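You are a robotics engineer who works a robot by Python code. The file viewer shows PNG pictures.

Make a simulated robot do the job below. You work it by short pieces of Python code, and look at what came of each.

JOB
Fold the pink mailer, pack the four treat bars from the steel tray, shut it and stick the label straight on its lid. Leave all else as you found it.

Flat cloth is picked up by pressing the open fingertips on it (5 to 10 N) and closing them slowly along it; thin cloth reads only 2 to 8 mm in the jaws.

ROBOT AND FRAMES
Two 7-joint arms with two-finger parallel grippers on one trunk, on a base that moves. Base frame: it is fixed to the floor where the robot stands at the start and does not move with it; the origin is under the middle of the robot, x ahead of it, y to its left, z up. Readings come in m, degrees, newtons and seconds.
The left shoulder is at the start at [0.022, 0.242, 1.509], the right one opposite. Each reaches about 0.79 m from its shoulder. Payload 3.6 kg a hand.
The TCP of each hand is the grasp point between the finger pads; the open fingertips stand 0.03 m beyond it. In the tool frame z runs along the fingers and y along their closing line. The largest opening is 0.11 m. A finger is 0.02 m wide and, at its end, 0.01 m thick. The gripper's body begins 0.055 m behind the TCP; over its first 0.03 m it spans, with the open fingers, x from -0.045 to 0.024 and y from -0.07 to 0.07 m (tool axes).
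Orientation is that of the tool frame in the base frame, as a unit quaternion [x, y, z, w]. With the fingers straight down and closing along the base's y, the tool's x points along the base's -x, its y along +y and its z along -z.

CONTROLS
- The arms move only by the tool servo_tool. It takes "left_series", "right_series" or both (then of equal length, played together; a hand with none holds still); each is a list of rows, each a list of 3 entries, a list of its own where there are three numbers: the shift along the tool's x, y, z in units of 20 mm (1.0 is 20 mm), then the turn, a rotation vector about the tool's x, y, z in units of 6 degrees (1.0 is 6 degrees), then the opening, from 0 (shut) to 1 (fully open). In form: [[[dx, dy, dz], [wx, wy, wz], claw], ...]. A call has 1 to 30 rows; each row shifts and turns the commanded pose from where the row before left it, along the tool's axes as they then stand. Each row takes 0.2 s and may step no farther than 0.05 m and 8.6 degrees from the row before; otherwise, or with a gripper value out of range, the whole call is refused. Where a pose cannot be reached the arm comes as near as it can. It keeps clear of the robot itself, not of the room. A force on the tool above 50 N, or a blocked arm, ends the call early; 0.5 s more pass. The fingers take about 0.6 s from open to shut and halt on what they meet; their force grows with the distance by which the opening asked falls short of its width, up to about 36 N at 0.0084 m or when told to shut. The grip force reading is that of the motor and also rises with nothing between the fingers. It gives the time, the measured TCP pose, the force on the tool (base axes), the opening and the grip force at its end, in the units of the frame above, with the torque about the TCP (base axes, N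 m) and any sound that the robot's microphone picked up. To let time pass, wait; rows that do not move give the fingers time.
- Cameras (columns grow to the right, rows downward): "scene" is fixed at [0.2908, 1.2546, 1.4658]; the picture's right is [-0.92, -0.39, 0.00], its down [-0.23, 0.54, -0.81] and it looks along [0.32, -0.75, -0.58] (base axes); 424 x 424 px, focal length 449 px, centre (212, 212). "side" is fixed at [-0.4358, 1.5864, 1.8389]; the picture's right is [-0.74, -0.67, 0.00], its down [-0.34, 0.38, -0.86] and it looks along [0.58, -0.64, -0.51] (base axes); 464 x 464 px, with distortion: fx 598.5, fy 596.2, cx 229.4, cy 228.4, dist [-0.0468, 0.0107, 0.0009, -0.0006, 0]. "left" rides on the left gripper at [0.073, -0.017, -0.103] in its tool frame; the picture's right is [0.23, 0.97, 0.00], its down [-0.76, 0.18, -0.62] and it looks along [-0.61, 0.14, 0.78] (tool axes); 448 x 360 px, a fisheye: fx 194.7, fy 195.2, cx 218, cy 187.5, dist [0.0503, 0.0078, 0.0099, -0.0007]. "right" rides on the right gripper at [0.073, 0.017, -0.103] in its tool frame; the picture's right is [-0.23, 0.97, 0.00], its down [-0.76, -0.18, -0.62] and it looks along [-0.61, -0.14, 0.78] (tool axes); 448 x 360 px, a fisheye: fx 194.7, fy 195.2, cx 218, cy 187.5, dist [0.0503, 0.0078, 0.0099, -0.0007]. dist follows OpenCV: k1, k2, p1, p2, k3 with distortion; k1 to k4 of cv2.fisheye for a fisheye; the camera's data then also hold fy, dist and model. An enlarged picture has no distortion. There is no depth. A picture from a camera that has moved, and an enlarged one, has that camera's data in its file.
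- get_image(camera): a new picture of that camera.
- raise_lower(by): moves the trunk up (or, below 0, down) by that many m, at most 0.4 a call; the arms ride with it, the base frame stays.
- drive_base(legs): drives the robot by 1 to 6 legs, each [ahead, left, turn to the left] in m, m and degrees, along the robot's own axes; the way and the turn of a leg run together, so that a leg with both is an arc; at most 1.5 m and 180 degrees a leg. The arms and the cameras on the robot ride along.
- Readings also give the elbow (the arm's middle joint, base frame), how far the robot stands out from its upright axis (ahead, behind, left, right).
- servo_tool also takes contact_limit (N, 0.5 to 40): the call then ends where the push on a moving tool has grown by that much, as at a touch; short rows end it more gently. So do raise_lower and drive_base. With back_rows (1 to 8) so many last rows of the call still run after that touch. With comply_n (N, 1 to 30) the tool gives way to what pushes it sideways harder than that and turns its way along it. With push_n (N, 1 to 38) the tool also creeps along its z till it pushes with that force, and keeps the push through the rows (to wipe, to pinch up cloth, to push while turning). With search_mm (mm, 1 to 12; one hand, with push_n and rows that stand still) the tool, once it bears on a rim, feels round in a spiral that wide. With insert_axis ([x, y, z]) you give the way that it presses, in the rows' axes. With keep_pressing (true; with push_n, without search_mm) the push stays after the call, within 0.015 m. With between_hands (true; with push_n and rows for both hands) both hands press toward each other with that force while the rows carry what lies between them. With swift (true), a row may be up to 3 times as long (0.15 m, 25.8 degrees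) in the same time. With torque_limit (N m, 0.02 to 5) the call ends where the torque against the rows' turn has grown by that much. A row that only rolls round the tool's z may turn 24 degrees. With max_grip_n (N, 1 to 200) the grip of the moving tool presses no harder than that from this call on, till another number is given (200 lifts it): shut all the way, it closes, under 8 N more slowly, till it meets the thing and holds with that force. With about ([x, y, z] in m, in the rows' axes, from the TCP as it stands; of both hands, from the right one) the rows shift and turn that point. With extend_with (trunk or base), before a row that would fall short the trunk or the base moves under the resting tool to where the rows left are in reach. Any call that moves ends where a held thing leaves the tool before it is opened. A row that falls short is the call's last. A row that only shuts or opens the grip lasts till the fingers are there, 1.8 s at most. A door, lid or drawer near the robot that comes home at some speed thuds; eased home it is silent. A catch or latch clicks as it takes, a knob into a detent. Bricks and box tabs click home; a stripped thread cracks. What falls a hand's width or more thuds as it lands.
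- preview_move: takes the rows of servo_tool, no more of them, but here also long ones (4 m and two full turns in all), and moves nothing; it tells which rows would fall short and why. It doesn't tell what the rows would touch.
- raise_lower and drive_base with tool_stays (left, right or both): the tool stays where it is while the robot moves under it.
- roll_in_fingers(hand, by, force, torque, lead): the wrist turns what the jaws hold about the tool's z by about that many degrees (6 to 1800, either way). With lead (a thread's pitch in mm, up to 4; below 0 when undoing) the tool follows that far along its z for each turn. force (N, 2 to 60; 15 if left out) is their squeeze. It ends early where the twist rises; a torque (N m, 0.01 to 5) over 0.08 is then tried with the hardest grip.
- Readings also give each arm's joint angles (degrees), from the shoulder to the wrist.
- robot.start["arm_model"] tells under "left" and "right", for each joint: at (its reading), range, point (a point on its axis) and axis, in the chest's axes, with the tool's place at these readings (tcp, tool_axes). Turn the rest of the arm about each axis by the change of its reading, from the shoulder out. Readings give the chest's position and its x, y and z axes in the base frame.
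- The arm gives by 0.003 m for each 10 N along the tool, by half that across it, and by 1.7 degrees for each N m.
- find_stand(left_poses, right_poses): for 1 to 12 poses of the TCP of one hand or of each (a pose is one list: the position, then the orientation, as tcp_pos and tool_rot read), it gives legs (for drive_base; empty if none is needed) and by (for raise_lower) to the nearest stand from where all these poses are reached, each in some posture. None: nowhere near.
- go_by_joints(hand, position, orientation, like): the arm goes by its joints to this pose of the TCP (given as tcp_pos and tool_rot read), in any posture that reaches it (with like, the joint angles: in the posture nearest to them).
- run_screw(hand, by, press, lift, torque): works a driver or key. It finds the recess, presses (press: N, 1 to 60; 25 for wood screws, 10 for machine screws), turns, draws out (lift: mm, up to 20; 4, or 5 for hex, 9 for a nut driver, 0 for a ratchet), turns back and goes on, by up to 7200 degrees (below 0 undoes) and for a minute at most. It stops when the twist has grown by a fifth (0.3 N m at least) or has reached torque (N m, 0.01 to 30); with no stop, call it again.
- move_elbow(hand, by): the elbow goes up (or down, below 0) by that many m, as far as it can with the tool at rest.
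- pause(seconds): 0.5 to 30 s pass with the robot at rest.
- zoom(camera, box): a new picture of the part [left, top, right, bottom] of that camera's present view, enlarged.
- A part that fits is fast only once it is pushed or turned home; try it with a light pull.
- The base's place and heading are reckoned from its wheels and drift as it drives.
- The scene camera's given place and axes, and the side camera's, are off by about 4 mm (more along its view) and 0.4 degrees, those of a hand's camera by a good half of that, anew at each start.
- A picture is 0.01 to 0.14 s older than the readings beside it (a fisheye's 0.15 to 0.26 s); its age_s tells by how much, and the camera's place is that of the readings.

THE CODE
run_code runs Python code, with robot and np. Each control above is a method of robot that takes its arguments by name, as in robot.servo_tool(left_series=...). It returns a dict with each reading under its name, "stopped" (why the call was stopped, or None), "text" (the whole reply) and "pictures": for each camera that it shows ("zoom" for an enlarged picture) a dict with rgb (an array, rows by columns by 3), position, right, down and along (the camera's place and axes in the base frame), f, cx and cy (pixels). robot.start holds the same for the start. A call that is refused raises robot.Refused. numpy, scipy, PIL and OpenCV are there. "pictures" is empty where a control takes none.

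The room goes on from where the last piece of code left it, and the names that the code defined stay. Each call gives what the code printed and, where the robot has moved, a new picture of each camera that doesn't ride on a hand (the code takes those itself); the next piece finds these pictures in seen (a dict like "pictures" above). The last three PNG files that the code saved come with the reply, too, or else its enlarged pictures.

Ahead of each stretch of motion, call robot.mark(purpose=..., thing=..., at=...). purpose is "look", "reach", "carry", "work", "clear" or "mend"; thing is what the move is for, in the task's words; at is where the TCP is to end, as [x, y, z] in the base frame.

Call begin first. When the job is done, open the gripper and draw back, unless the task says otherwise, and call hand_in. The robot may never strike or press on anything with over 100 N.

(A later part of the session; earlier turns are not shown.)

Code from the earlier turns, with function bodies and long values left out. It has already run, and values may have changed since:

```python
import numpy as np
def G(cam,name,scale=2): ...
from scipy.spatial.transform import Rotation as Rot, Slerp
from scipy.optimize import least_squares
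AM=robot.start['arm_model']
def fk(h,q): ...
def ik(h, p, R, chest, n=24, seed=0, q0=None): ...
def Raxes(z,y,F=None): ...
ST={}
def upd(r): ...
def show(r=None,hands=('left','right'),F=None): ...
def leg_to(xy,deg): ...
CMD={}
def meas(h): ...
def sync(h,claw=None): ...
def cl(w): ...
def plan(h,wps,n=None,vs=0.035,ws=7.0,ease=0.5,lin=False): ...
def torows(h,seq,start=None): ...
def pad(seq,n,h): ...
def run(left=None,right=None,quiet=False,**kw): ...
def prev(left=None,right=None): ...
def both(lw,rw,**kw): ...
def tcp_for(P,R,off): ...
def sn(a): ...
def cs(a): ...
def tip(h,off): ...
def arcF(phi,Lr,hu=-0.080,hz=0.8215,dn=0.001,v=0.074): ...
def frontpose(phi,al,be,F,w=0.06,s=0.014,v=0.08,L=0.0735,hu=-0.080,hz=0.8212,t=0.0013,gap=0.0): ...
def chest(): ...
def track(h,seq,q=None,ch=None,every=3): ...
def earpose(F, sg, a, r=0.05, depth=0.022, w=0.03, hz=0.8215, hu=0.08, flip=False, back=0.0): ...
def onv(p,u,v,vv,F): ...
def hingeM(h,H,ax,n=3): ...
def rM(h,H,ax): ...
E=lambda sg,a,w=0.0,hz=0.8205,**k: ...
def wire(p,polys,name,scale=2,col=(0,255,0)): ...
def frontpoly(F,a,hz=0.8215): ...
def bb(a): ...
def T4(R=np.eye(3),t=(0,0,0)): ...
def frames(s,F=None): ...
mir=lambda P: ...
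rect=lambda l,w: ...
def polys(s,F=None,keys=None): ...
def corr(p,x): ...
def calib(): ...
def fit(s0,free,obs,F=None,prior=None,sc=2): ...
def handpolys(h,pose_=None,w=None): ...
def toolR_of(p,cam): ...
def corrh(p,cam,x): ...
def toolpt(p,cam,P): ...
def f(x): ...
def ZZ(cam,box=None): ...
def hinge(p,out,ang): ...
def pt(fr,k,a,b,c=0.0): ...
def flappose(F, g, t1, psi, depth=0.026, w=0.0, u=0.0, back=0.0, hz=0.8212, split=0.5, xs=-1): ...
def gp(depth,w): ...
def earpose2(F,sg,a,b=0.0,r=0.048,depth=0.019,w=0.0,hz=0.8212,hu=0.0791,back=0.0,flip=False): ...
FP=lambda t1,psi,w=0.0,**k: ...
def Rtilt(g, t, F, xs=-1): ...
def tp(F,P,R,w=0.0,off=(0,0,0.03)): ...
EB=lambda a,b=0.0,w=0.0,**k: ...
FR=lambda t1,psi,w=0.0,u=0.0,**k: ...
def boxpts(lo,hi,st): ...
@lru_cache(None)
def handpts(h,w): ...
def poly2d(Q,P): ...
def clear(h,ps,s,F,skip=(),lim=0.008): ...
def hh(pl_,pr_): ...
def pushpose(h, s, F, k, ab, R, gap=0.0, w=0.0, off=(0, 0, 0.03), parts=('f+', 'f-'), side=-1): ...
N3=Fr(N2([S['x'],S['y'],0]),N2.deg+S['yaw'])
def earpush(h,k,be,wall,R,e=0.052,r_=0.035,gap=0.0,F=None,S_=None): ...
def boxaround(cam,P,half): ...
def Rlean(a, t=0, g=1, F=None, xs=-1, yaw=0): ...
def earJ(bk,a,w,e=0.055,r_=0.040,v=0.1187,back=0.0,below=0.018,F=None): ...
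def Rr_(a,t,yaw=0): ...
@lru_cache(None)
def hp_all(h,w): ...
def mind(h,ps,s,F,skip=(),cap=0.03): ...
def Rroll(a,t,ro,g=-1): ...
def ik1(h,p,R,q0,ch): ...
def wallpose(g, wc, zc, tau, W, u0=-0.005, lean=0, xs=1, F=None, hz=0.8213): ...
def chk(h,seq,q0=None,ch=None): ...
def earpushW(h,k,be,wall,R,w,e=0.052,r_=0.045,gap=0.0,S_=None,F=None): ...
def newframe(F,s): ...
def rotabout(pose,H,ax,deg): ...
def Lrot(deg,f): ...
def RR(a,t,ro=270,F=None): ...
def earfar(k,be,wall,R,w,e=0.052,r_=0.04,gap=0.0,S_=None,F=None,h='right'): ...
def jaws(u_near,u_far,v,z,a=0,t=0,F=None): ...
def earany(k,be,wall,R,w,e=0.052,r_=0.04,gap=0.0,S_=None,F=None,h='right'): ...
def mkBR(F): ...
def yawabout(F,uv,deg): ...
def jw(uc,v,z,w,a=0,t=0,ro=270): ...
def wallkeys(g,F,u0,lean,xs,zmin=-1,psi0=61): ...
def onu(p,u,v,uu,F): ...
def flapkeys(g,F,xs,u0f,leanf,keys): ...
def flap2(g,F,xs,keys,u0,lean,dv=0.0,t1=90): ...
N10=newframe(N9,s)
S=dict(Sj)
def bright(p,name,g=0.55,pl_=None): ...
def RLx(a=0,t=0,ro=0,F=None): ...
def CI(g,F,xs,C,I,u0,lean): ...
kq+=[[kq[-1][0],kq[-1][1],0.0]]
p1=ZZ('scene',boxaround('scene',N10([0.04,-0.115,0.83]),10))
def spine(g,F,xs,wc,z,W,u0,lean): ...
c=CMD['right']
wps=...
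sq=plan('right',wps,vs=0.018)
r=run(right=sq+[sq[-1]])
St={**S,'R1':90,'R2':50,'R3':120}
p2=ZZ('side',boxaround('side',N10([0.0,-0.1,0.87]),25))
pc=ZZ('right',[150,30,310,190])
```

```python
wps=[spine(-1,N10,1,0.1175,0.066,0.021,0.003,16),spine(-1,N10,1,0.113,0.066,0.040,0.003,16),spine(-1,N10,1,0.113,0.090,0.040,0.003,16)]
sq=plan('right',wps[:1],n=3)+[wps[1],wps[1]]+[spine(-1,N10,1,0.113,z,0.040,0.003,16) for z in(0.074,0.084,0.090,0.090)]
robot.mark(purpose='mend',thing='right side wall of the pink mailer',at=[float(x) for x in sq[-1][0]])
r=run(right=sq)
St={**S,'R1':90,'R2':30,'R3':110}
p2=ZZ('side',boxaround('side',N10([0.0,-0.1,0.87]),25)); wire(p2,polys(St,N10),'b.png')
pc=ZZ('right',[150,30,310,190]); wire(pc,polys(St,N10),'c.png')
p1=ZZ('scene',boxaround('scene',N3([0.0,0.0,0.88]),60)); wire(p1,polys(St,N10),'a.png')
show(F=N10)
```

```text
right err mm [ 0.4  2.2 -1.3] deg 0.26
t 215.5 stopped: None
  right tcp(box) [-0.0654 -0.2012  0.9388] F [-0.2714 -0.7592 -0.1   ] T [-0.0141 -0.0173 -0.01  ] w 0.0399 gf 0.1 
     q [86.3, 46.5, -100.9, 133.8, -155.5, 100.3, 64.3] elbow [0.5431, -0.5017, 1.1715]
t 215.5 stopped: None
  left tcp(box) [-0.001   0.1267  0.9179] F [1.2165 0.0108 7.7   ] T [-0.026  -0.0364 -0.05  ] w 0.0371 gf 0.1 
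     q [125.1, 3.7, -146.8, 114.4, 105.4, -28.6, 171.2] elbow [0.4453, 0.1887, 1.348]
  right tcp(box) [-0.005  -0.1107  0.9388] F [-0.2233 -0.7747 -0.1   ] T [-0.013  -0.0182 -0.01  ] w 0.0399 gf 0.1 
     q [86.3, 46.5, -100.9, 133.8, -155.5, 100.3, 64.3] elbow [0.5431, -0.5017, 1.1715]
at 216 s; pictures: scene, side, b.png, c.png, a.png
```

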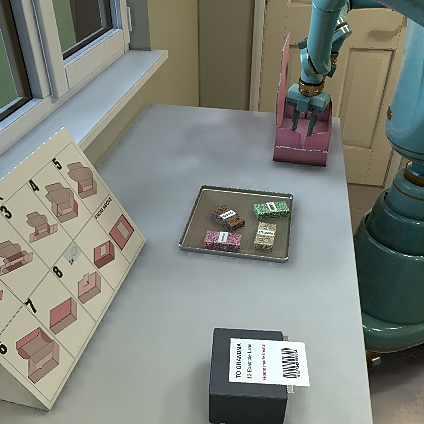

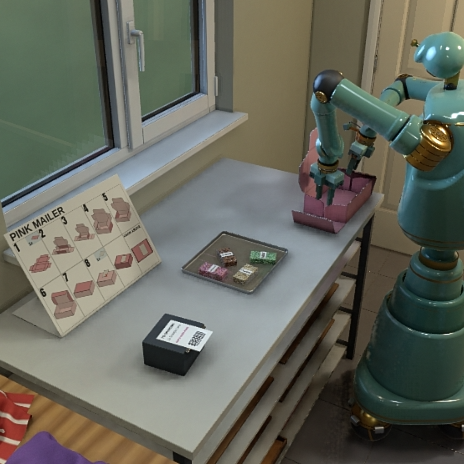

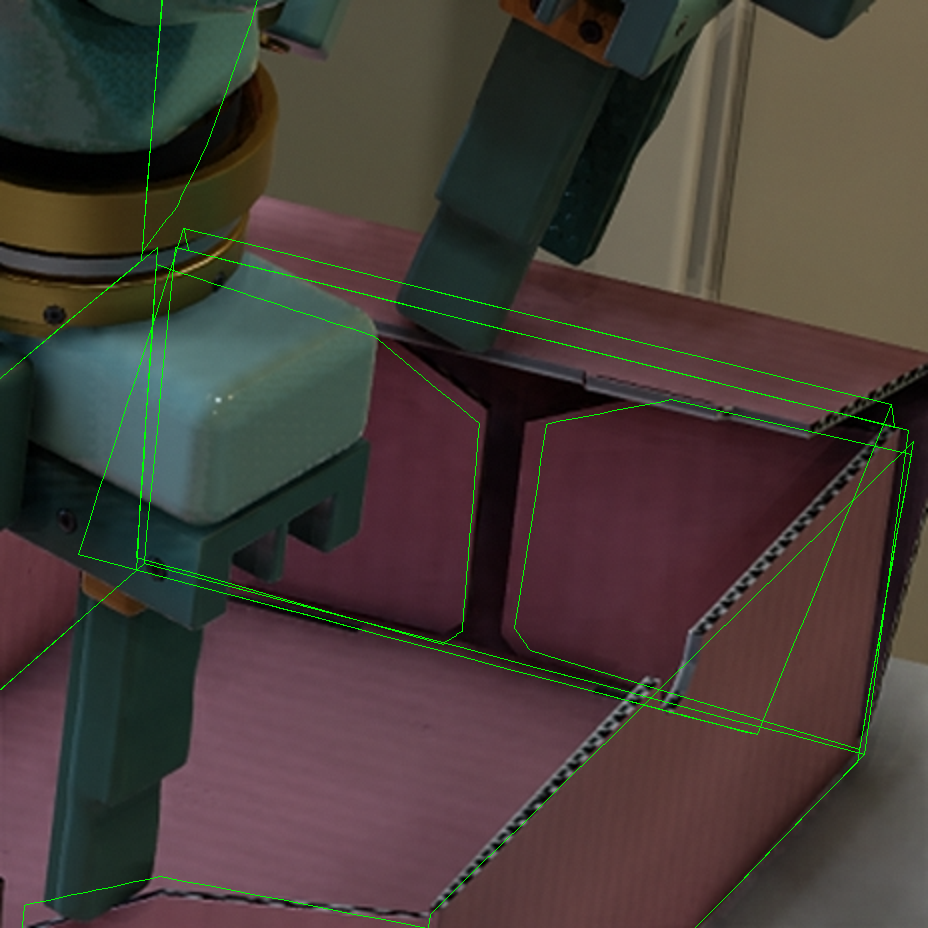

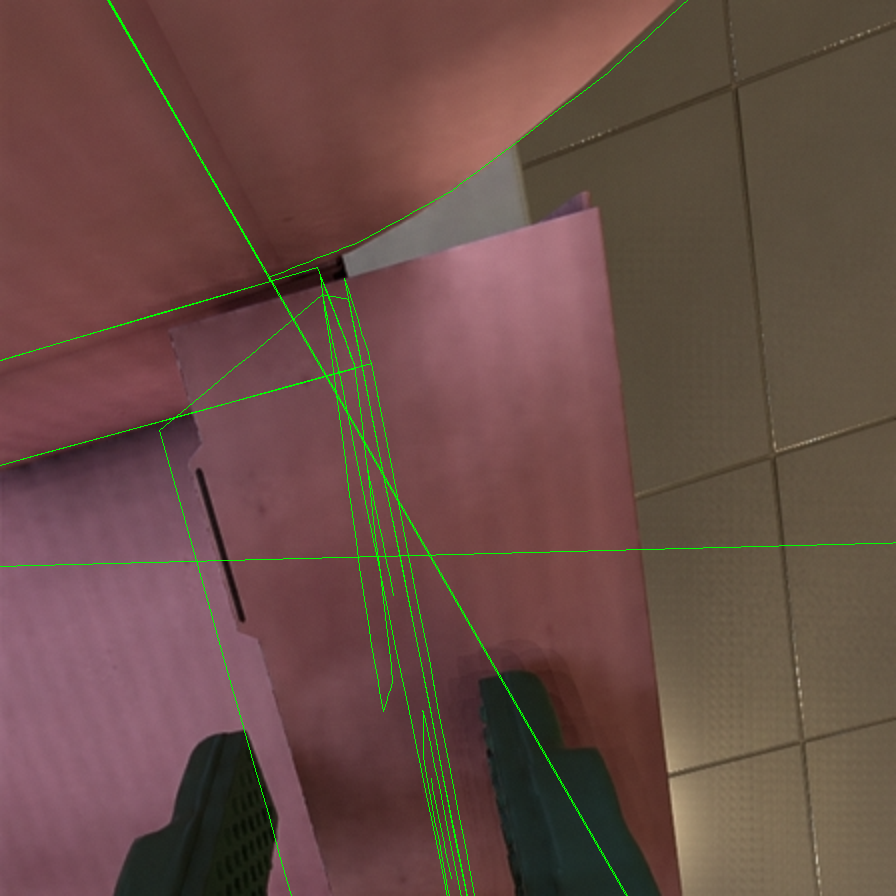

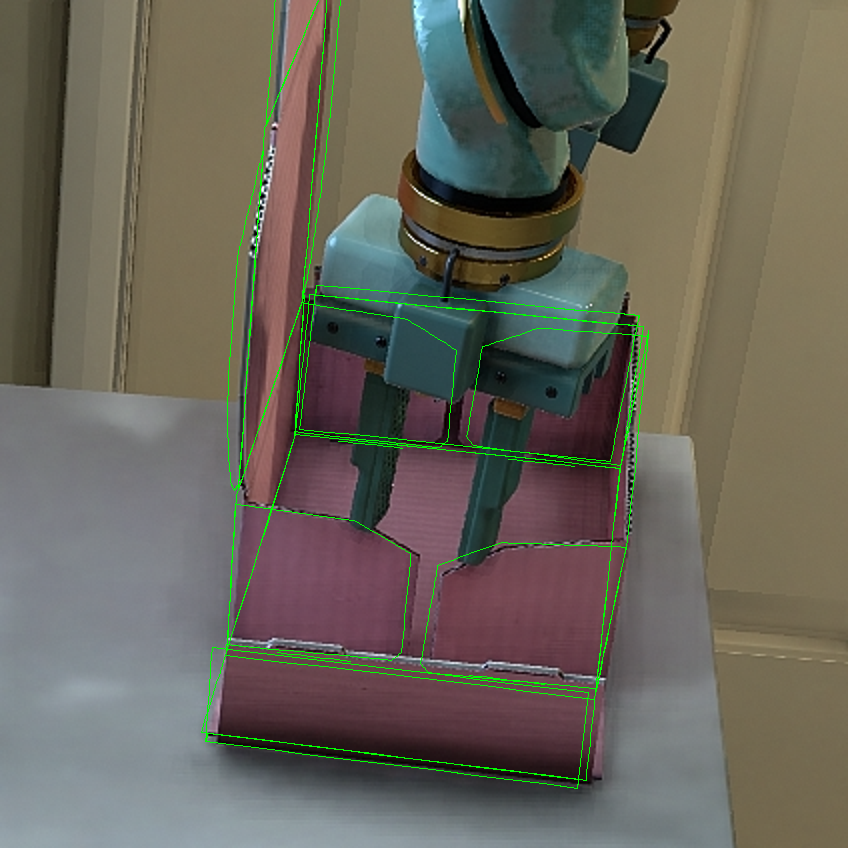

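```python
obs=[(p1,'L1',(0.073,0.08),(602,778)),(p1,'L1',(0.073,-0.08),(211,735)),(p1,'Bk',(0.071,0.120),(243,505)),(p1,'F',(0.073,-0.120),(626,540)),(p1,'base',(-0.08,-0.12),(612,461)),
(p2,'F',(0.073,-0.120),(432,915)),(p2,'base',(-0.08,-0.123),(862,755)),(p2,'R3',(0.072,-0.074),(810,433)),(p2,'base',(0.026,-0.118),(358,628)),(p2,'eBR',(0.076,0.054),(487,412)),(p2,'eFR',(0.076,-0.054),(523,420)),(p2,'eFR',(0.076,-0.007),(502,630)),
(pc,'R3',(0.0,0.077),(598,208)),(pc,'R3',(0.072,0.074),(170,330)),(pc,'R1',(0.073,0.08),(585,192)),(pc,'Bk',(0.071,-0.120),(343,262))]
s=fit({**S,'R1':63,'R2':10,'R3':100,'F':90,'Bk':90},['x','y','yaw','Bk','F','eBR','eFR','R1','R2','R3'],obs,F=N10,prior={'Bk':3,'yaw':30,'R2':15,'R3':100})
N11=newframe(N10,s); S={**s,'x':0,'y':0,'yaw':0}; print(N11.deg,N11.c)
wire(pc,polys(S,N11),'a.png')
for lean,u0 in((25,0.02),(29,0.025),(29,0.035),(33,0.035)):
    x=spine(-1,N11,1,0.119,0.012,0.0098,u0,lean); print(lean,u0,chk('right',[x]),clear('right',x,{**S,'R1':90,'R2':90,'R3':90},N11,lim=0.008,skip=('R1','R3','eFR','eBR'))); prev(right=plan('right',[x],n=8))
```

```text
{'x': 0.0007, 'y': -0.0024, 'yaw': 1.4, 'Bk': 89.8, 'F': 90.4, 'eBR': 89.4, 'eFR': 88.9, 'R1': 55.1, 'R2': 34.6, 'R3': 80.0}
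res mm [2.6 1.  1.4 1.9 2.9 2.3 3.1 2.6 0.4 0.3 0.8 0.2 1.4 1.4 1.4 5. ]
10.372330677226612 [ 0.5529 -0.1014  0.    ]
25 0.02 [([108, 26, -147, 127, -164, 66, 111], 0.011, 0)] [('f+', 'base', 6.7), ('f+', 'R2', 1.4), ('f-', 'base', 6.6), ('f-', 'R2', 1.2), ('body', 'R2', 5.5)]
preview right 8 every row is in reach
29 0.025 [([108, 24, -147, 126, -164, 67, 112], 0.067, 0)] [('f+', 'base', 6.1), ('f+', 'R2', 1.4), ('f-', 'base', 6.0), ('f-', 'R2', 1.2), ('body', 'R2', 1.3)]
preview right 8 right hand would fall short: row 7, 8 (row 7: joint 3, 5 at its end (1 is at the shoulder); short by 0.011 m and 2.0 degrees; another posture of the arm reaches the last pose; with extend_with the robot looks for a place from which the rows are in reach)
29 0.035 [([108, 24, -147, 125, -164, 66, 111], 0.053, 0)] [('f+', 'base', 6.1), ('f+', 'R2', 1.4), ('f-', 'base', 6.0), ('f-', 'R2', 1.2), ('body', 'R2', 1.3)]
preview right 8 right hand would fall short: row 7, 8 (row 7: joint 3, 5 at its end (1 is at the shoulder); short by 0.009 m and 2.0 degrees; another posture of the arm reaches the last pose; with extend_with the robot looks for a place from which the rows are in reach)
33 0.035 [([108, 22, -147, 125, -164, 68, 112], 0.115, 0)] [('f+', 'table', 7.9), ('f+', 'base', 5.5), ('f+', 'R2', 1.4), ('f-', 'table', 7.9), ('f-', 'base', 5.4), ('f-', 'R2', 1.2), ('body', 'R2', 0.0)]
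preview right 8 right hand would fall short: row 6, 7, 8 (row 6: joint 3, 5 at its end (1 is at the shoulder); short by 0.013 m and 3.0 degrees; another posture of the arm reaches the last pose; with extend_with the robot looks for a place from which the rows are in reach)
at 216 s; pictures: scene, side, a.png
```

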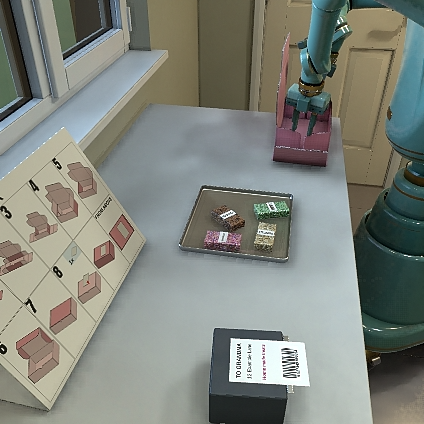

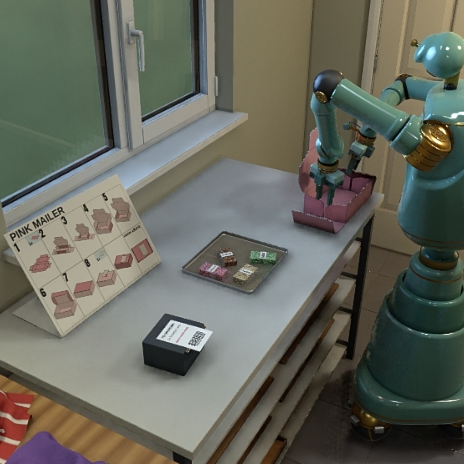

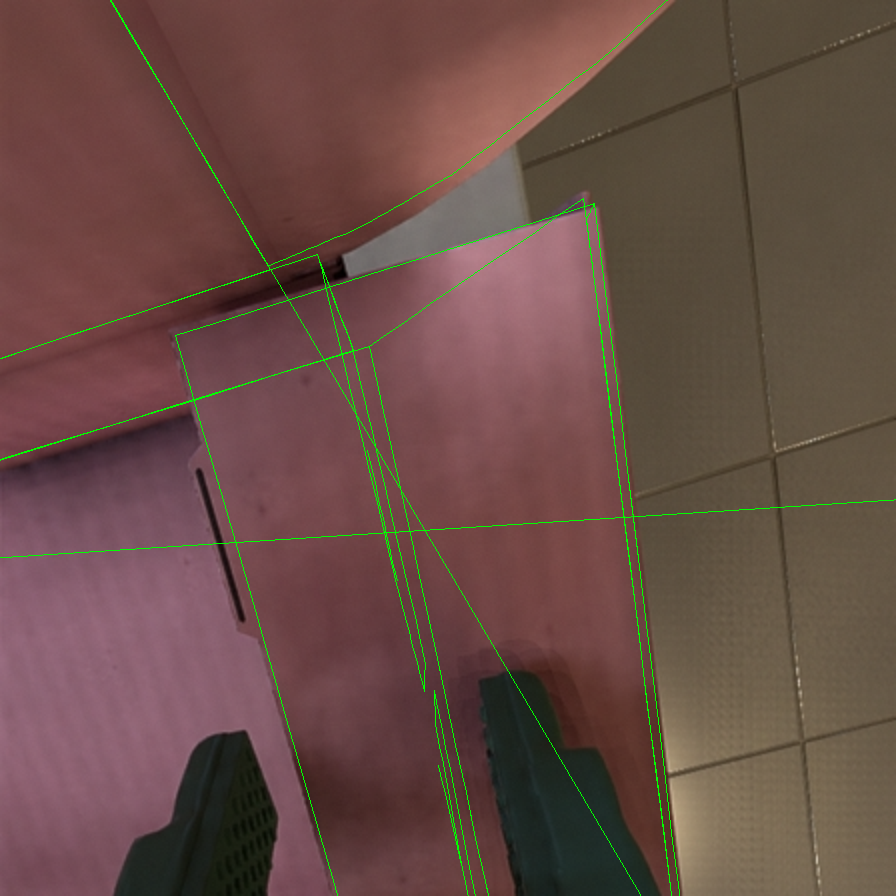

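```python
cp,cR=chest(); print(cp,N11.inv(cp))
def spineY(g,F,xs,wc,z,W,u0,lean,yaw=0,tau=0):
    R0=Raxes([0,0,-1],np.cross([0,0,-1],[xs,0,0]))
    R=Rot.from_matrix(F.R)*Rot.from_euler('z',yaw,degrees=True)*Rot.from_euler('x',-g*tau,degrees=True)*Rot.from_euler('y',-lean,degrees=True)*R0
    return tp(F,(u0,g*wc,0.8213+z),R,W)
q0=[100,30,-135,127,-160,70,100]
for dz in(-0.1,0,0.1):
    for yaw in(-12,-6,0,6,12):
        row=[]
        for lean in(25,29,33):
            x=spineY(-1,N11,1,0.119,0.012,0.0098,0.035,lean,yaw)
            q,res,mg=ik1('right',x[0],x[1],q0,(cp+[0,0,dz],cR)); row.append((round(res,3),q.round(0).astype(int).tolist()) if lean==29 else round(res,3))
        print(dz,yaw,row)
x=spineY(-1,N11,1,0.119,0.012,0.0098,0.03,30)
for a,b,c_ in ik('right',x[0],x[1],chest(),n=16)[:8]: print(a.round(0),N11.inv(b).round(2),round(c_))
```

```text
[ 0.2002 -0.1181  1.2224] [-0.3499  0.0471  1.2224]
-0.1 -12 [np.float64(0.0), (np.float64(0.0), [116, 33, -133, 135, -154, 84, 102]), np.float64(0.0)]
-0.1 -6 [np.float64(0.0), (np.float64(0.0), [117, 35, -134, 136, -155, 80, 98]), np.float64(0.0)]
-0.1 0 [np.float64(0.0), (np.float64(0.0), [118, 37, -136, 137, -156, 76, 94]), np.float64(0.0)]
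-0.1 6 [np.float64(0.0), (np.float64(0.0), [119, 39, -138, 137, -157, 71, 90]), np.float64(0.006)]
-0.1 12 [np.float64(0.0), (np.float64(0.0), [120, 41, -140, 137, -157, 66, 86]), np.float64(0.013)]
0 -12 [np.float64(0.0), (np.float64(0.001), [107, 20, -147, 124, -164, 73, 122]), np.float64(0.053)]
0 -6 [np.float64(0.0), (np.float64(0.03), [108, 22, -147, 125, -164, 70, 117]), np.float64(0.087)]
0 0 [np.float64(0.0), (np.float64(0.053), [108, 24, -147, 125, -164, 66, 111]), np.float64(0.115)]
0 6 [np.float64(0.003), (np.float64(0.069), [108, 27, -147, 125, -164, 62, 105]), np.float64(0.135)]
0 12 [np.float64(0.007), (np.float64(0.076), [104, 36, -140, 125, -164, 61, 90]), np.float64(0.145)]
0.1 -12 [np.float64(0.019), (np.float64(0.073), [92, 16, -147, 106, -164, 67, 122]), np.float64(0.126)]
0.1 -6 [np.float64(0.043), (np.float64(0.102), [92, 17, -147, 107, -164, 64, 117]), np.float64(0.16)]
0.1 0 [np.float64(0.063), (np.float64(0.126), [93, 19, -147, 107, -164, 60, 112]), np.float64(0.188)]
0.1 6 [np.float64(0.078), (np.float64(0.144), [93, 21, -147, 107, -164, 55, 107]), np.float64(0.21)]
0.1 12 [np.float64(0.084), (np.float64(0.154), [88, 31, -138, 107, -164, 53, 89]), np.float64(0.223)]
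[  48.   47.  -78.  127.   50. -101.  -68.] [-0.16 -0.4   1.05] 17
[ 62.  48. -95. 127.  51. -96. -60.] [-0.12 -0.4   1.09] 17
[  27.   41.  -54.  127.   47. -107.  -82.] [-0.21 -0.37  0.99] 17
[  12.   29.  -36.  127.   42. -112.  -97.] [-0.26 -0.33  0.94] 17
[  86.   42. -122.  127.   51.  -86.  -46.] [-0.07 -0.37  1.16] 17
[ -4. -20.  -2. 127. 130. 103. -41.] [-0.35 -0.08  0.93] 3
at 216 s; pictures: none, as the robot has not moved
```

```python
import inspect, time
show(F=N11)
ps=ZZ('scene',boxaround('scene',N11((0,0,0.88)),70)); 
pd=ZZ('side',boxaround('side',N11((0,0,0.88)),60))
pr=G('right','r.png')
```

```text
t 215.5 stopped: None
  left tcp(box) [0.0015 0.1291 0.9179] F [ 1.2164 -0.0193  7.7   ] T [-0.0269 -0.0357 -0.05  ] w 0.0371 gf 0.1 
     q [125.1, 3.7, -146.8, 114.4, 105.4, -28.6, 171.2] elbow [0.4453, 0.1887, 1.348]
  right tcp(box) [-0.0084 -0.1082  0.9388] F [-0.2424 -0.7689 -0.1   ] T [-0.0134 -0.0179 -0.01  ] w 0.0399 gf 0.1 
     q [86.3, 46.5, -100.9, 133.8, -155.5, 100.3, 64.3] elbow [0.5431, -0.5017, 1.1715]
at 216 s; pictures: r.png
```

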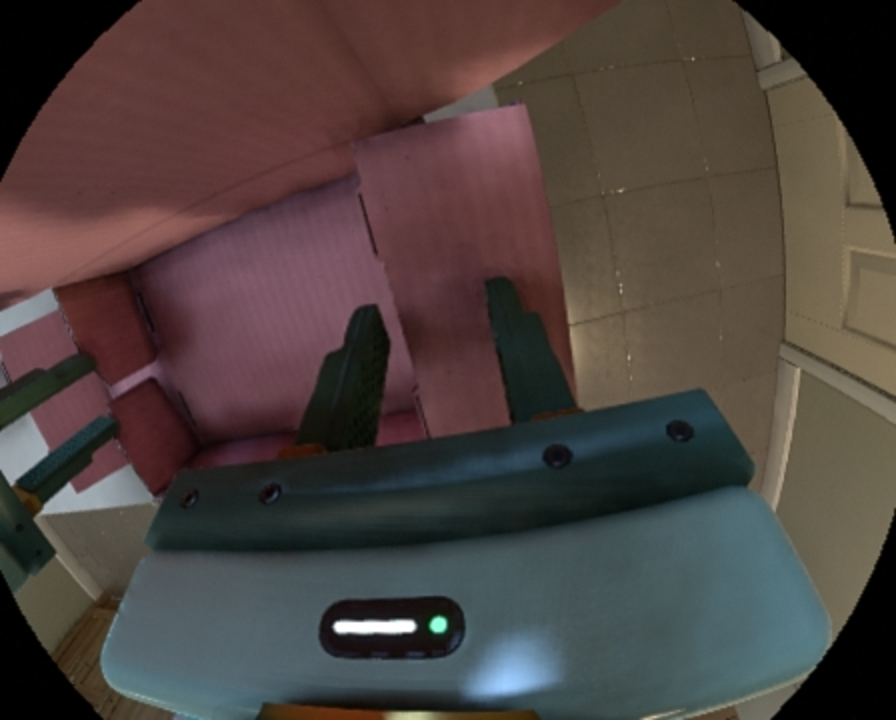

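```python
wire(ps,polys(S,N11),'a.png'); wire(pd,polys(S,N11),'b.png')
```

```text
at 216 s; pictures: a.png, b.png
```

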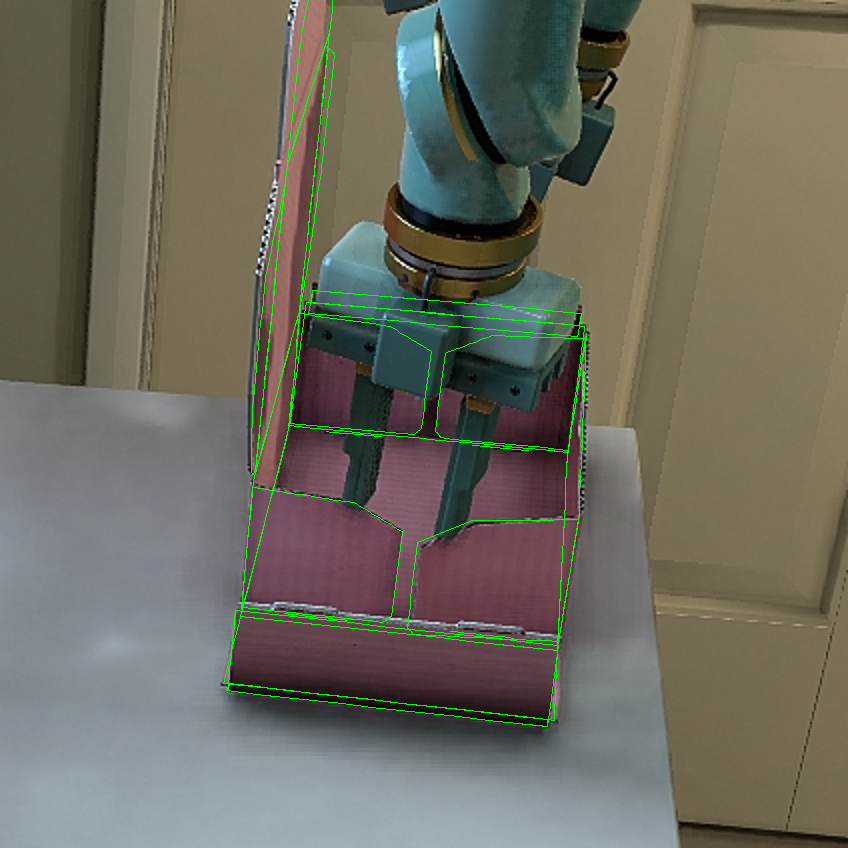

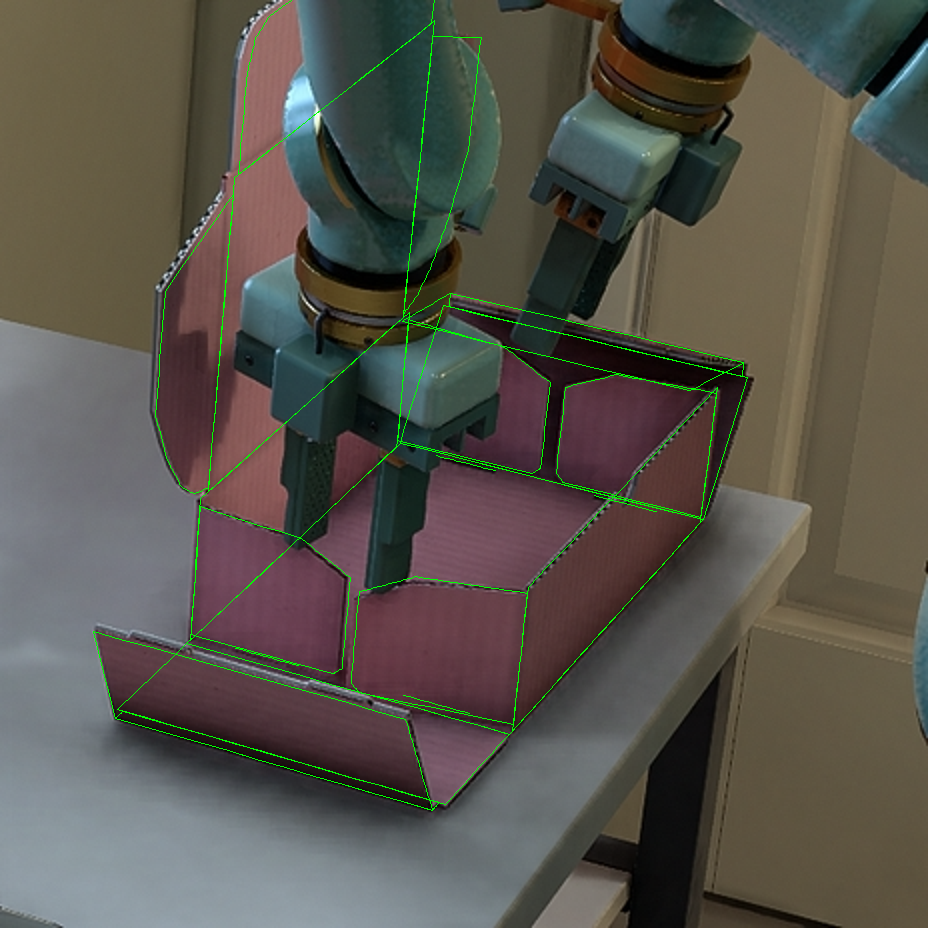

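```python
print([k for k in ST.keys()])
ch=chest(); print(ch[0],ch[1].round(3))
for dz in (0,-0.04,-0.07,-0.1):
    c2=(ch[0]+[0,0,dz],ch[1])
    for lean in (25,28,30,33):
        P=spine(-1,N11,1,0.119,0.012,0.01,0.03,lean)
        q,res,mg=ik1('right',P[0],P[1],ST['right_joint angles'],c2); print(dz,lean,q.round(0),round(res,3),round(mg))
    pl_,Rl_=meas('left'); q,res,mg=ik1('left',pl_,Rl_,ST['left_joint angles'],c2); print('   left',q.round(0),round(res,3),round(mg))
```

```text
['stopped', 't', 'left_tcp_pos', 'left_tool_rot', 'left_force', 'left_ft_torque', 'left_gripper_width', 'left_finger_force', 'left_joint angles', 'left_elbow', 'right_tcp_pos', 'right_tool_rot', 'right_force', 'right_ft_torque', 'right_gripper_width', 'right_finger_force', 'right_joint angles', 'right_elbow', 'trunk travel left (down, up)', 'robot x, y, heading', 'stands out', 'chest position', 'chest axes', 'arm_model', 'left hand out of reach, approached as far as the arm can', "left joints allow a turn about the tool's z of", "right joints allow a turn about the tool's z of", 'stopped in row 8 (right hand)', 'left_mean force', 'right_mean force', 'right_still pressing with', 'stopped in row 9 (left hand)', 'stopped in row 8 (left hand)', 'stops so far', 'stopped in row 5 (right hand)', 'stopped in row 15 (right hand)', 'stopped in row 2 (right hand)', 'stopped in row 4 (right hand)']
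[ 0.2002 -0.1181  1.2224] [[ 0.969 -0.22   0.115]
 [ 0.218  0.976  0.026]
 [-0.118  0.     0.993]]
0 25 [ 105.   30. -142.  125. -164.   68.  104.] 0.001 0
0 28 [ 108.   25. -147.  125. -164.   66.  111.] 0.044 0
0 30 [ 108.   24. -147.  125. -164.   67.  112.] 0.075 0
0 33 [ 108.   22. -147.  125. -164.   69.  112.] 0.121 0
   left [ 125.    4. -147.  114.  106.  -29.  171.] 0.0 0
-0.04 25 [  95.   43. -122.  130. -164.   84.   80.] 0.0 0
-0.04 28 [ 113.   29. -145.  131. -164.   70.  108.] 0.002 0
-0.04 30 [ 115.   26. -147.  132. -164.   69.  111.] 0.031 0
-0.04 33 [ 115.   24. -147.  131. -164.   71.  112.] 0.077 0
   left [ 130.    8. -143.  117.  114.  -34.  166.] 0.0 4
-0.07 25 [  90.   48. -109.  133. -164.   93.   69.] 0.0 0
-0.07 28 [ 103.   42. -126.  135. -164.   85.   84.] 0.0 0
-0.07 30 [ 114.   33. -140.  135. -164.   76.  101.] 0.001 0
-0.07 33 [ 120.   26. -147.  136. -164.   72.  112.] 0.038 0
   left [ 133.   11. -140.  118.  120.  -39.  164.] 0.0 7
-0.1 25 [  89.   49. -102.  135. -162.   99.   63.] 0.0 2
-0.1 28 [  95.   48. -111.  137. -164.   95.   71.] 0.0 0
-0.1 30 [ 104.   45. -121.  138. -164.   90.   80.] 0.0 0
-0.1 33 [ 120.   32. -142.  139. -164.   77.  104.] 0.001 0
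   left [ 136.   14. -137.  118.  126.  -44.  162.] 0.0 10
at 216 s; pictures: none, as the robot has not moved
```

```python
st=robot.start; print(st['chest position'],st['chest axes'],st['trunk travel left (down, up)'],ST['trunk travel left (down, up)'])
P=spine(-1,N11,1,0.119,0.012,0.01,0.025,30)
prev(right=plan('right',[P]))
pl_,Rl_=meas('left')
r=robot.find_stand(left_poses=[list(pl_)+list(Rl_.as_quat())],right_poses=[list(P[0])+list(P[1].as_quat())]); print(r['text'])
for q,e,mg in ik('right',P[0],P[1],chest(),n=40)[:14]: print(q.round(0),N11.inv(e).round(2),round(mg))
```

```text
[0.0023, -0.0008, 1.5094] [[1.0, 0.0, -0.0052], [0.0, 1.0, 0.0], [0.0052, 0.0, 1.0]] [-0.622, 0.141] [-0.334, 0.429]
preview right 4 right hand would fall short: row 3, 4 (row 3: joint 3, 5 at its end (1 is at the shoulder); short by 0.006 m and 1.0 degrees; another posture of the arm reaches the last pose; with extend_with the robot looks for a place from which the rows are in reach)
legs: []
by: 0.0
[  47.   48.  -79.  128.   50. -101.  -67.] [-0.16 -0.4   1.05] 16
[ 61.  48. -95. 128.  51. -97. -60.] [-0.13 -0.4   1.09] 16
[ 63.  48. -97. 128.  51. -96. -58.] [-0.12 -0.4   1.09] 16
[  26.   41.  -55.  128.   47. -108.  -81.] [-0.21 -0.38  0.99] 16
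[  20.   37.  -47.  128.   45. -110.  -86.] [-0.23 -0.36  0.97] 16
[  19.   36.  -46.  128.   45. -110.  -87.] [-0.24 -0.36  0.97] 16
[  86.   42. -123.  128.   50.  -87.  -45.] [-0.07 -0.38  1.16] 16
[ -1.   3. -15. 128. 136. 110. -20.] [-0.34 -0.2   0.91] 16
[ -0.   7. -18. 128. 137. 111. -16.] [-0.33 -0.22  0.91] 16
[ 16.  34. -42. 128. 152. 111.  18.] [-0.25 -0.35  0.96] 12
[ -5. -13.  -6. 128. 131. 105. -35.] [-0.35 -0.12  0.92] 10
[ 31.  43. -61. 128. 161. 106.  36.] [-0.2  -0.38  1.  ] 3
[ -5. -22.  -1. 128. 130. 102. -42.] [-0.36 -0.08  0.93] 1
[ 38.  46. -68. 128. 164. 104.  42.] [-0.18 -0.39  1.02] 0
at 216 s; pictures: scene, side
```

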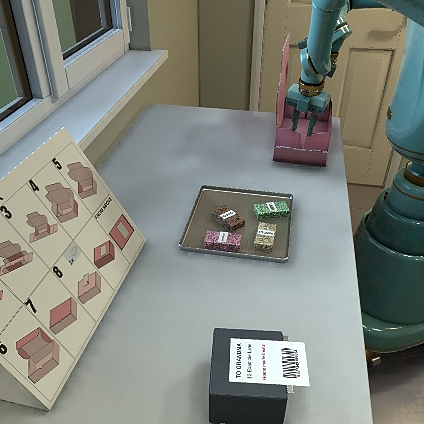

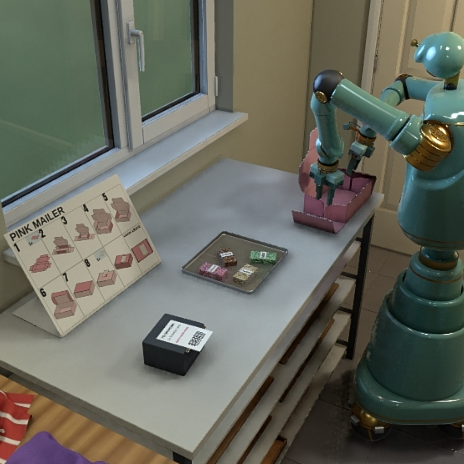

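```python
import copy
def shiftF(F,du,dv,yaw=0,uv=(0,0)):
    G_=yawabout(F,uv,yaw); G_.c=G_.c+F.R@np.array([du,dv,0]); return G_
def ikc(h,p,R,q0,ch,q3lim=None):
    cp,cR=ch; pl_=cR.T@(np.array(p)-cp); Rl=cR.T@R.as_matrix(); lo,hi=np.array(AM[h]['range'],float).T; q0=np.array(q0,float)
    lo=lo+1;hi=hi-1
    if q3lim: lo[2]=max(lo[2],q3lim)
    def f(x):
        a,b,_=fk(h,x); return np.r_[(a-pl_)*5,Rot.from_matrix(b.T@Rl).as_rotvec(),(x-q0)*1e-5]
    s=least_squares(f,np.clip(q0,lo+.01,hi-.01),bounds=(lo,hi),x_scale=50,max_nfev=60)
    return s.x,np.linalg.norm(s.fun[:6])
ch=chest()
for du,dv,yaw in [(0,0,0),(0.04,0,0),(0.08,0,0),(0,0.05,0),(0,-0.02,0),(0,0,-6),(0,0,-12),(0.04,0,-6),(0.08,0,-6),(0.08,0.05,0)]:
    F_=shiftF(N11,du,dv,yaw,(0,-0.12)); out=[]
    for lim in(-110,-130,-146):
        best=0
        for lean in range(16,40):
            P=spine(-1,F_,1,0.119,0.008,0.01,0.03,lean); q,res=ikc('right',P[0],P[1],ST['right_joint angles'],ch,lim)
            if res<0.002: best=lean
            else: break
        out.append(best)
    print(du,dv,yaw,out)
```

```text
0 0 0 [19, 22, 24]
0.04 0 0 [23, 26, 28]
0.08 0 0 [27, 30, 31]
0 0.05 0 [19, 24, 27]
0 -0.02 0 [19, 22, 23]
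0 0 -6 [19, 23, 25]
0 0 -12 [19, 23, 26]
0.04 0 -6 [23, 26, 29]
0.08 0 -6 [26, 30, 32]
0.08 0.05 0 [27, 31, 34]
at 216 s; pictures: none, as the robot has not moved
```

```python
g=-1;F=N11;xs=1;u0=0.005;ln=17
wp=lambda wc,zc,tau,W,ln=ln,u0=u0: wallpose(g,wc,zc,tau,W,u0,ln,xs,F)
A=[wp(0.163,0.087,14,0.075),wp(0.178,0.070,26,0.095),wp(0.169,0.046,32,0.10)]
Bk=[]
for t1,W,tau in((60,0.098,32),(68,0.09,32),(78,0.074,32),(89,0.056,28)):
    C=np.array([0.1226,0])+0.052*np.array([cs(t1),sn(t1)])+0.0012*np.array([sn(t1),-cs(t1)]); Bk.append((wp(C[0],C[1],tau,W),t1))
fl=flap2(g,F,xs,[(206,.044,.049),(213,.047,.044),(220,.050,.039)],u0,ln,dv=-0.0012)
for P in A: print(clear('right',P,S,F,lim=0.01))
for P,t1 in Bk: print(t1,clear('right',P,{**S,'R1':t1},F,lim=0.008),hh(CMD['left'],P))
seq=plan('right',A+[b[0] for b in Bk]+fl[:1],vs=0.016,ws=5)
print(len(seq)); print([clear('right',P,S,F,lim=0.004) for P in seq[:8]])
prev(right=seq); print(chk('right',seq[::3]))
print(CMD['left'][0]-meas('left')[0],CMD['right'][0]-meas('right')[0])
```

```text
[]
[]
[]
60 [('f+', 'R1', 0.0), ('f+', 'R2', 0.9), ('f+', 'R3', 5.8)] 0.124
68 [('f+', 'R1', 0.0), ('f+', 'R2', 3.8)] 0.125
78 [('f+', 'R1', 0.0), ('f+', 'R2', 7.3)] 0.132
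89 [('f+', 'eFR', 2.0), ('f+', 'eBR', 4.0), ('f+', 'R1', 0.0)] 0.126
15
[[], [], [], [], [], [], [], []]
preview right 15 every row is in reach
[([85, 50, -99, 134, -154, 97, 63], 0.0, 10), ([81, 61, -95, 136, -147, 80, 62], 0.0, 8), ([75, 71, -93, 134, -135, 56, 60], 0.0, 10), ([69, 68, -93, 131, -138, 48, 66], 0.0, 13), ([73, 61, -96, 132, -148, 64, 68], 0.0, 12)]
[ 0.0011 -0.0005 -0.0038] [ 0.0001 -0.0023  0.0013]
at 216 s; pictures: scene, side
```

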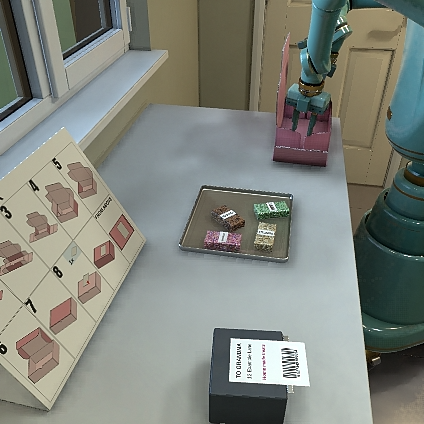

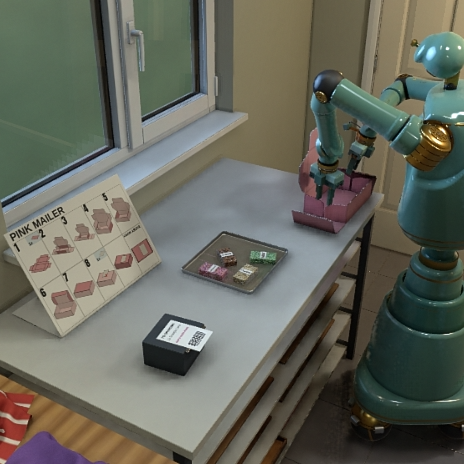

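```python
seq=plan('right',A+[b[0] for b in Bk]+fl[:1],vs=0.013,ws=4.5)
robot.mark(purpose='mend',thing='right side wall of the pink mailer',at=[float(x) for x in seq[-1][0]])
r=run(right=seq,quiet=True); show(F=N11); print((meas('right')[0]-CMD['right'][0])@N11.R)
S.update(R1=90,R2=35,R3=82)
pd=ZZ('side',boxaround('side',N11((0,-0.05,0.87)),45)); wire(pd,polys(S,N11),'b.png'); pr=ZZ('right'); bright(pr,'r.png',0.7,polys(S,N11,['R1','R2','R3','base']))
```

```text
t 219.3 stopped: None
  left tcp(box) [0.0016 0.1291 0.9177] F [ 0.1871 -0.6442  7.7   ] T [-0.0126 -0.0689 -0.01  ] w 0.0368 gf 0.2 
     q [125.1, 3.7, -146.8, 114.4, 105.4, -28.6, 171.2] elbow [0.4465, 0.191, 1.3456]
  right tcp(box) [-0.002  -0.1112  0.9031] F [-0.3491 -0.2411  1.    ] T [-0.0357  0.0269 -0.03  ] w 0.0435 gf 0.3 
     q [72.6, 57.7, -95.1, 131.9, -153.3, 72.9, 67.0] elbow [0.4999, -0.5523, 1.137]
[ 0.0017  0.0014 -0.0009]
at 219 s; pictures: scene, side, b.png, r.png
```

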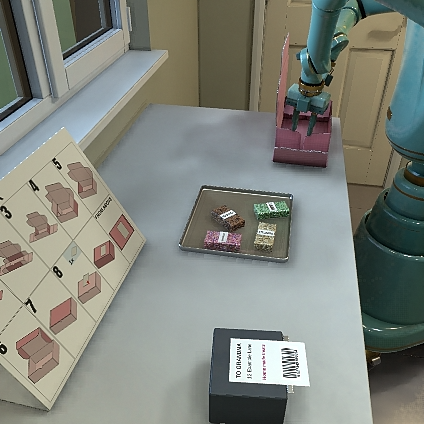

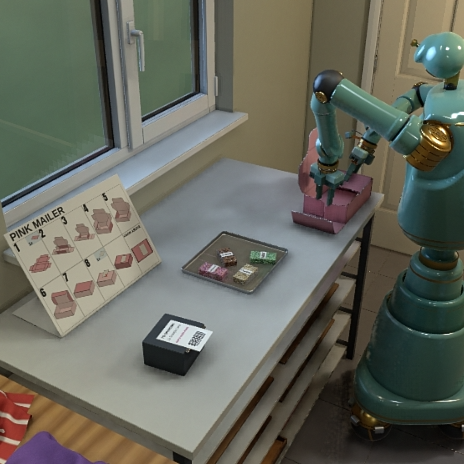

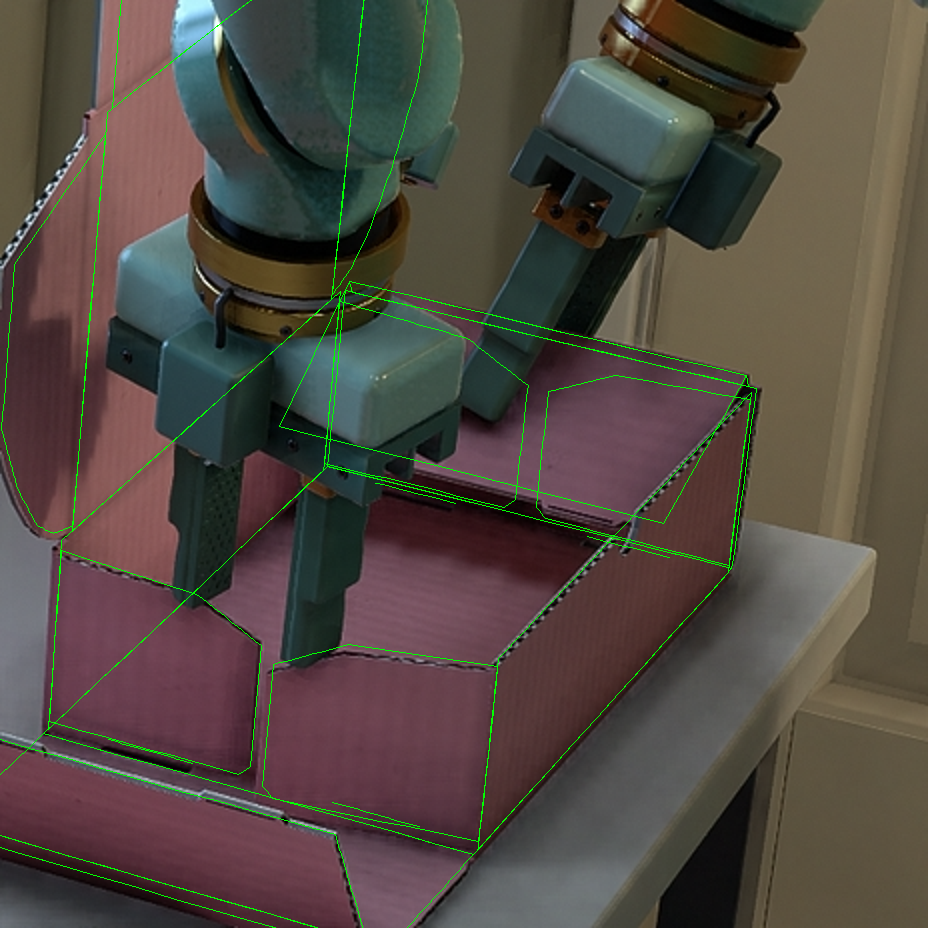

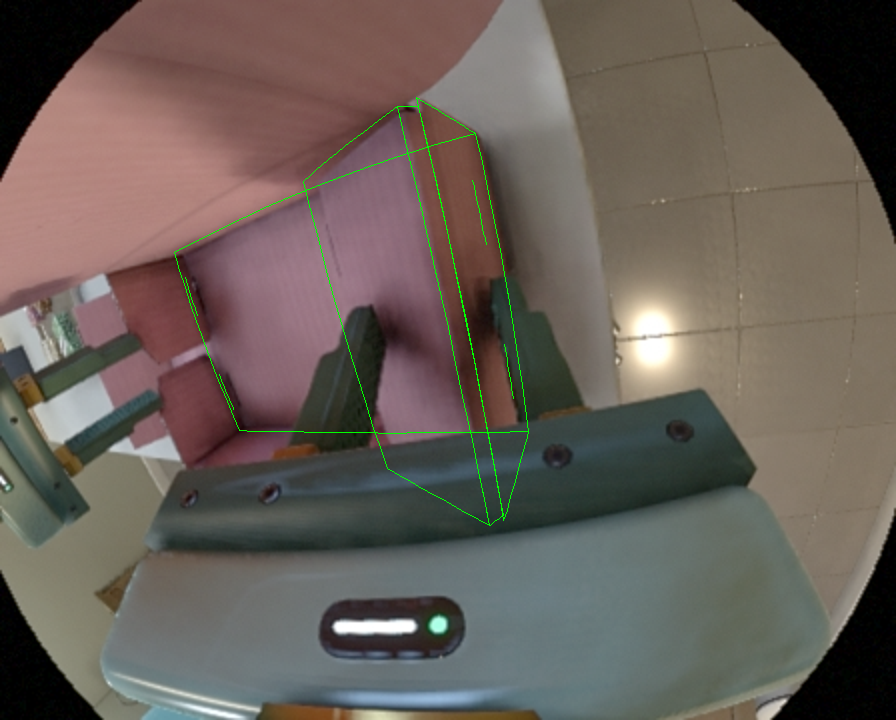

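```python
CIK=[((.1255,.034),(.090,.0435)),((.1255,.030),(.0945,.0385)),((.1255,.028),(.0995,.034)),((.1255,.027),(.104,.031)),((.124,.025),(.107,.027)),((.124,.023),(.111,.0236)),((.1238,.022),(.114,.022))]
ks=fl[1:]+[CI(g,F,xs,C,I,u0,ln) for C,I in CIK]
last=list(ks[-1]); last[2]=0.0
seq=ks+[last]*3
prev(right=seq)
robot.mark(purpose='work',thing='right inner flap of the pink mailer',at=[float(x) for x in seq[-1][0]])
r=run(right=seq,quiet=True); show(F=N11); print((meas('right')[0]-CMD['right'][0])@N11.R); print(r['text'][-400:])
S.update(R1=90,R2=67,R3=113)
pd=ZZ('side',boxaround('side',N11((0,-0.1,0.85)),35)); bright(pd,'b.png',0.6); pr=ZZ('right'); bright(pr,'r.png',0.6)
```

```text
preview right 12 every row is in reach
t 222.1 stopped: None
  left tcp(box) [0.001  0.1295 0.9177] F [-0.7773  0.7522  5.9   ] T [-0.0403 -0.0536  0.    ] w 0.0371 gf 0.1 
     q [125.4, 3.9, -146.6, 114.6, 105.7, -28.8, 171.0] elbow [0.4442, 0.1923, 1.3454]
  right tcp(box) [-0.0015 -0.1165  0.8716] F [-0.3452  3.113   3.9   ] T [ 0.1144 -0.0413  0.07  ] w 0.0087 gf 28.5 
     q [77.8, 46.6, -104.6, 127.7, -163.6, 91.8, 65.3] elbow [0.5355, -0.5018, 1.1343]
[ 0.0023  0.0024 -0.0004]
lbow: [0.5355, -0.5018, 1.1343]
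right joints allow a turn about the tool's z of: [100.0, -270.0]
trunk travel left (down, up): [-0.334, 0.429]
robot x, y, heading: [0.1586, -0.1265, 12.9]
stands out: [0.453, 0.291, 0.316, 0.517]
chest position: [0.2006, -0.1186, 1.2212]
chest axes: [[0.9686, 0.2184, -0.1191], [-0.22, 0.9755, -0.0003], [0.1161, 0.0265, 0.9929]]
stops so far: 1, the hardest at 100 N
at 222 s; pictures: scene, side, b.png, r.png
```

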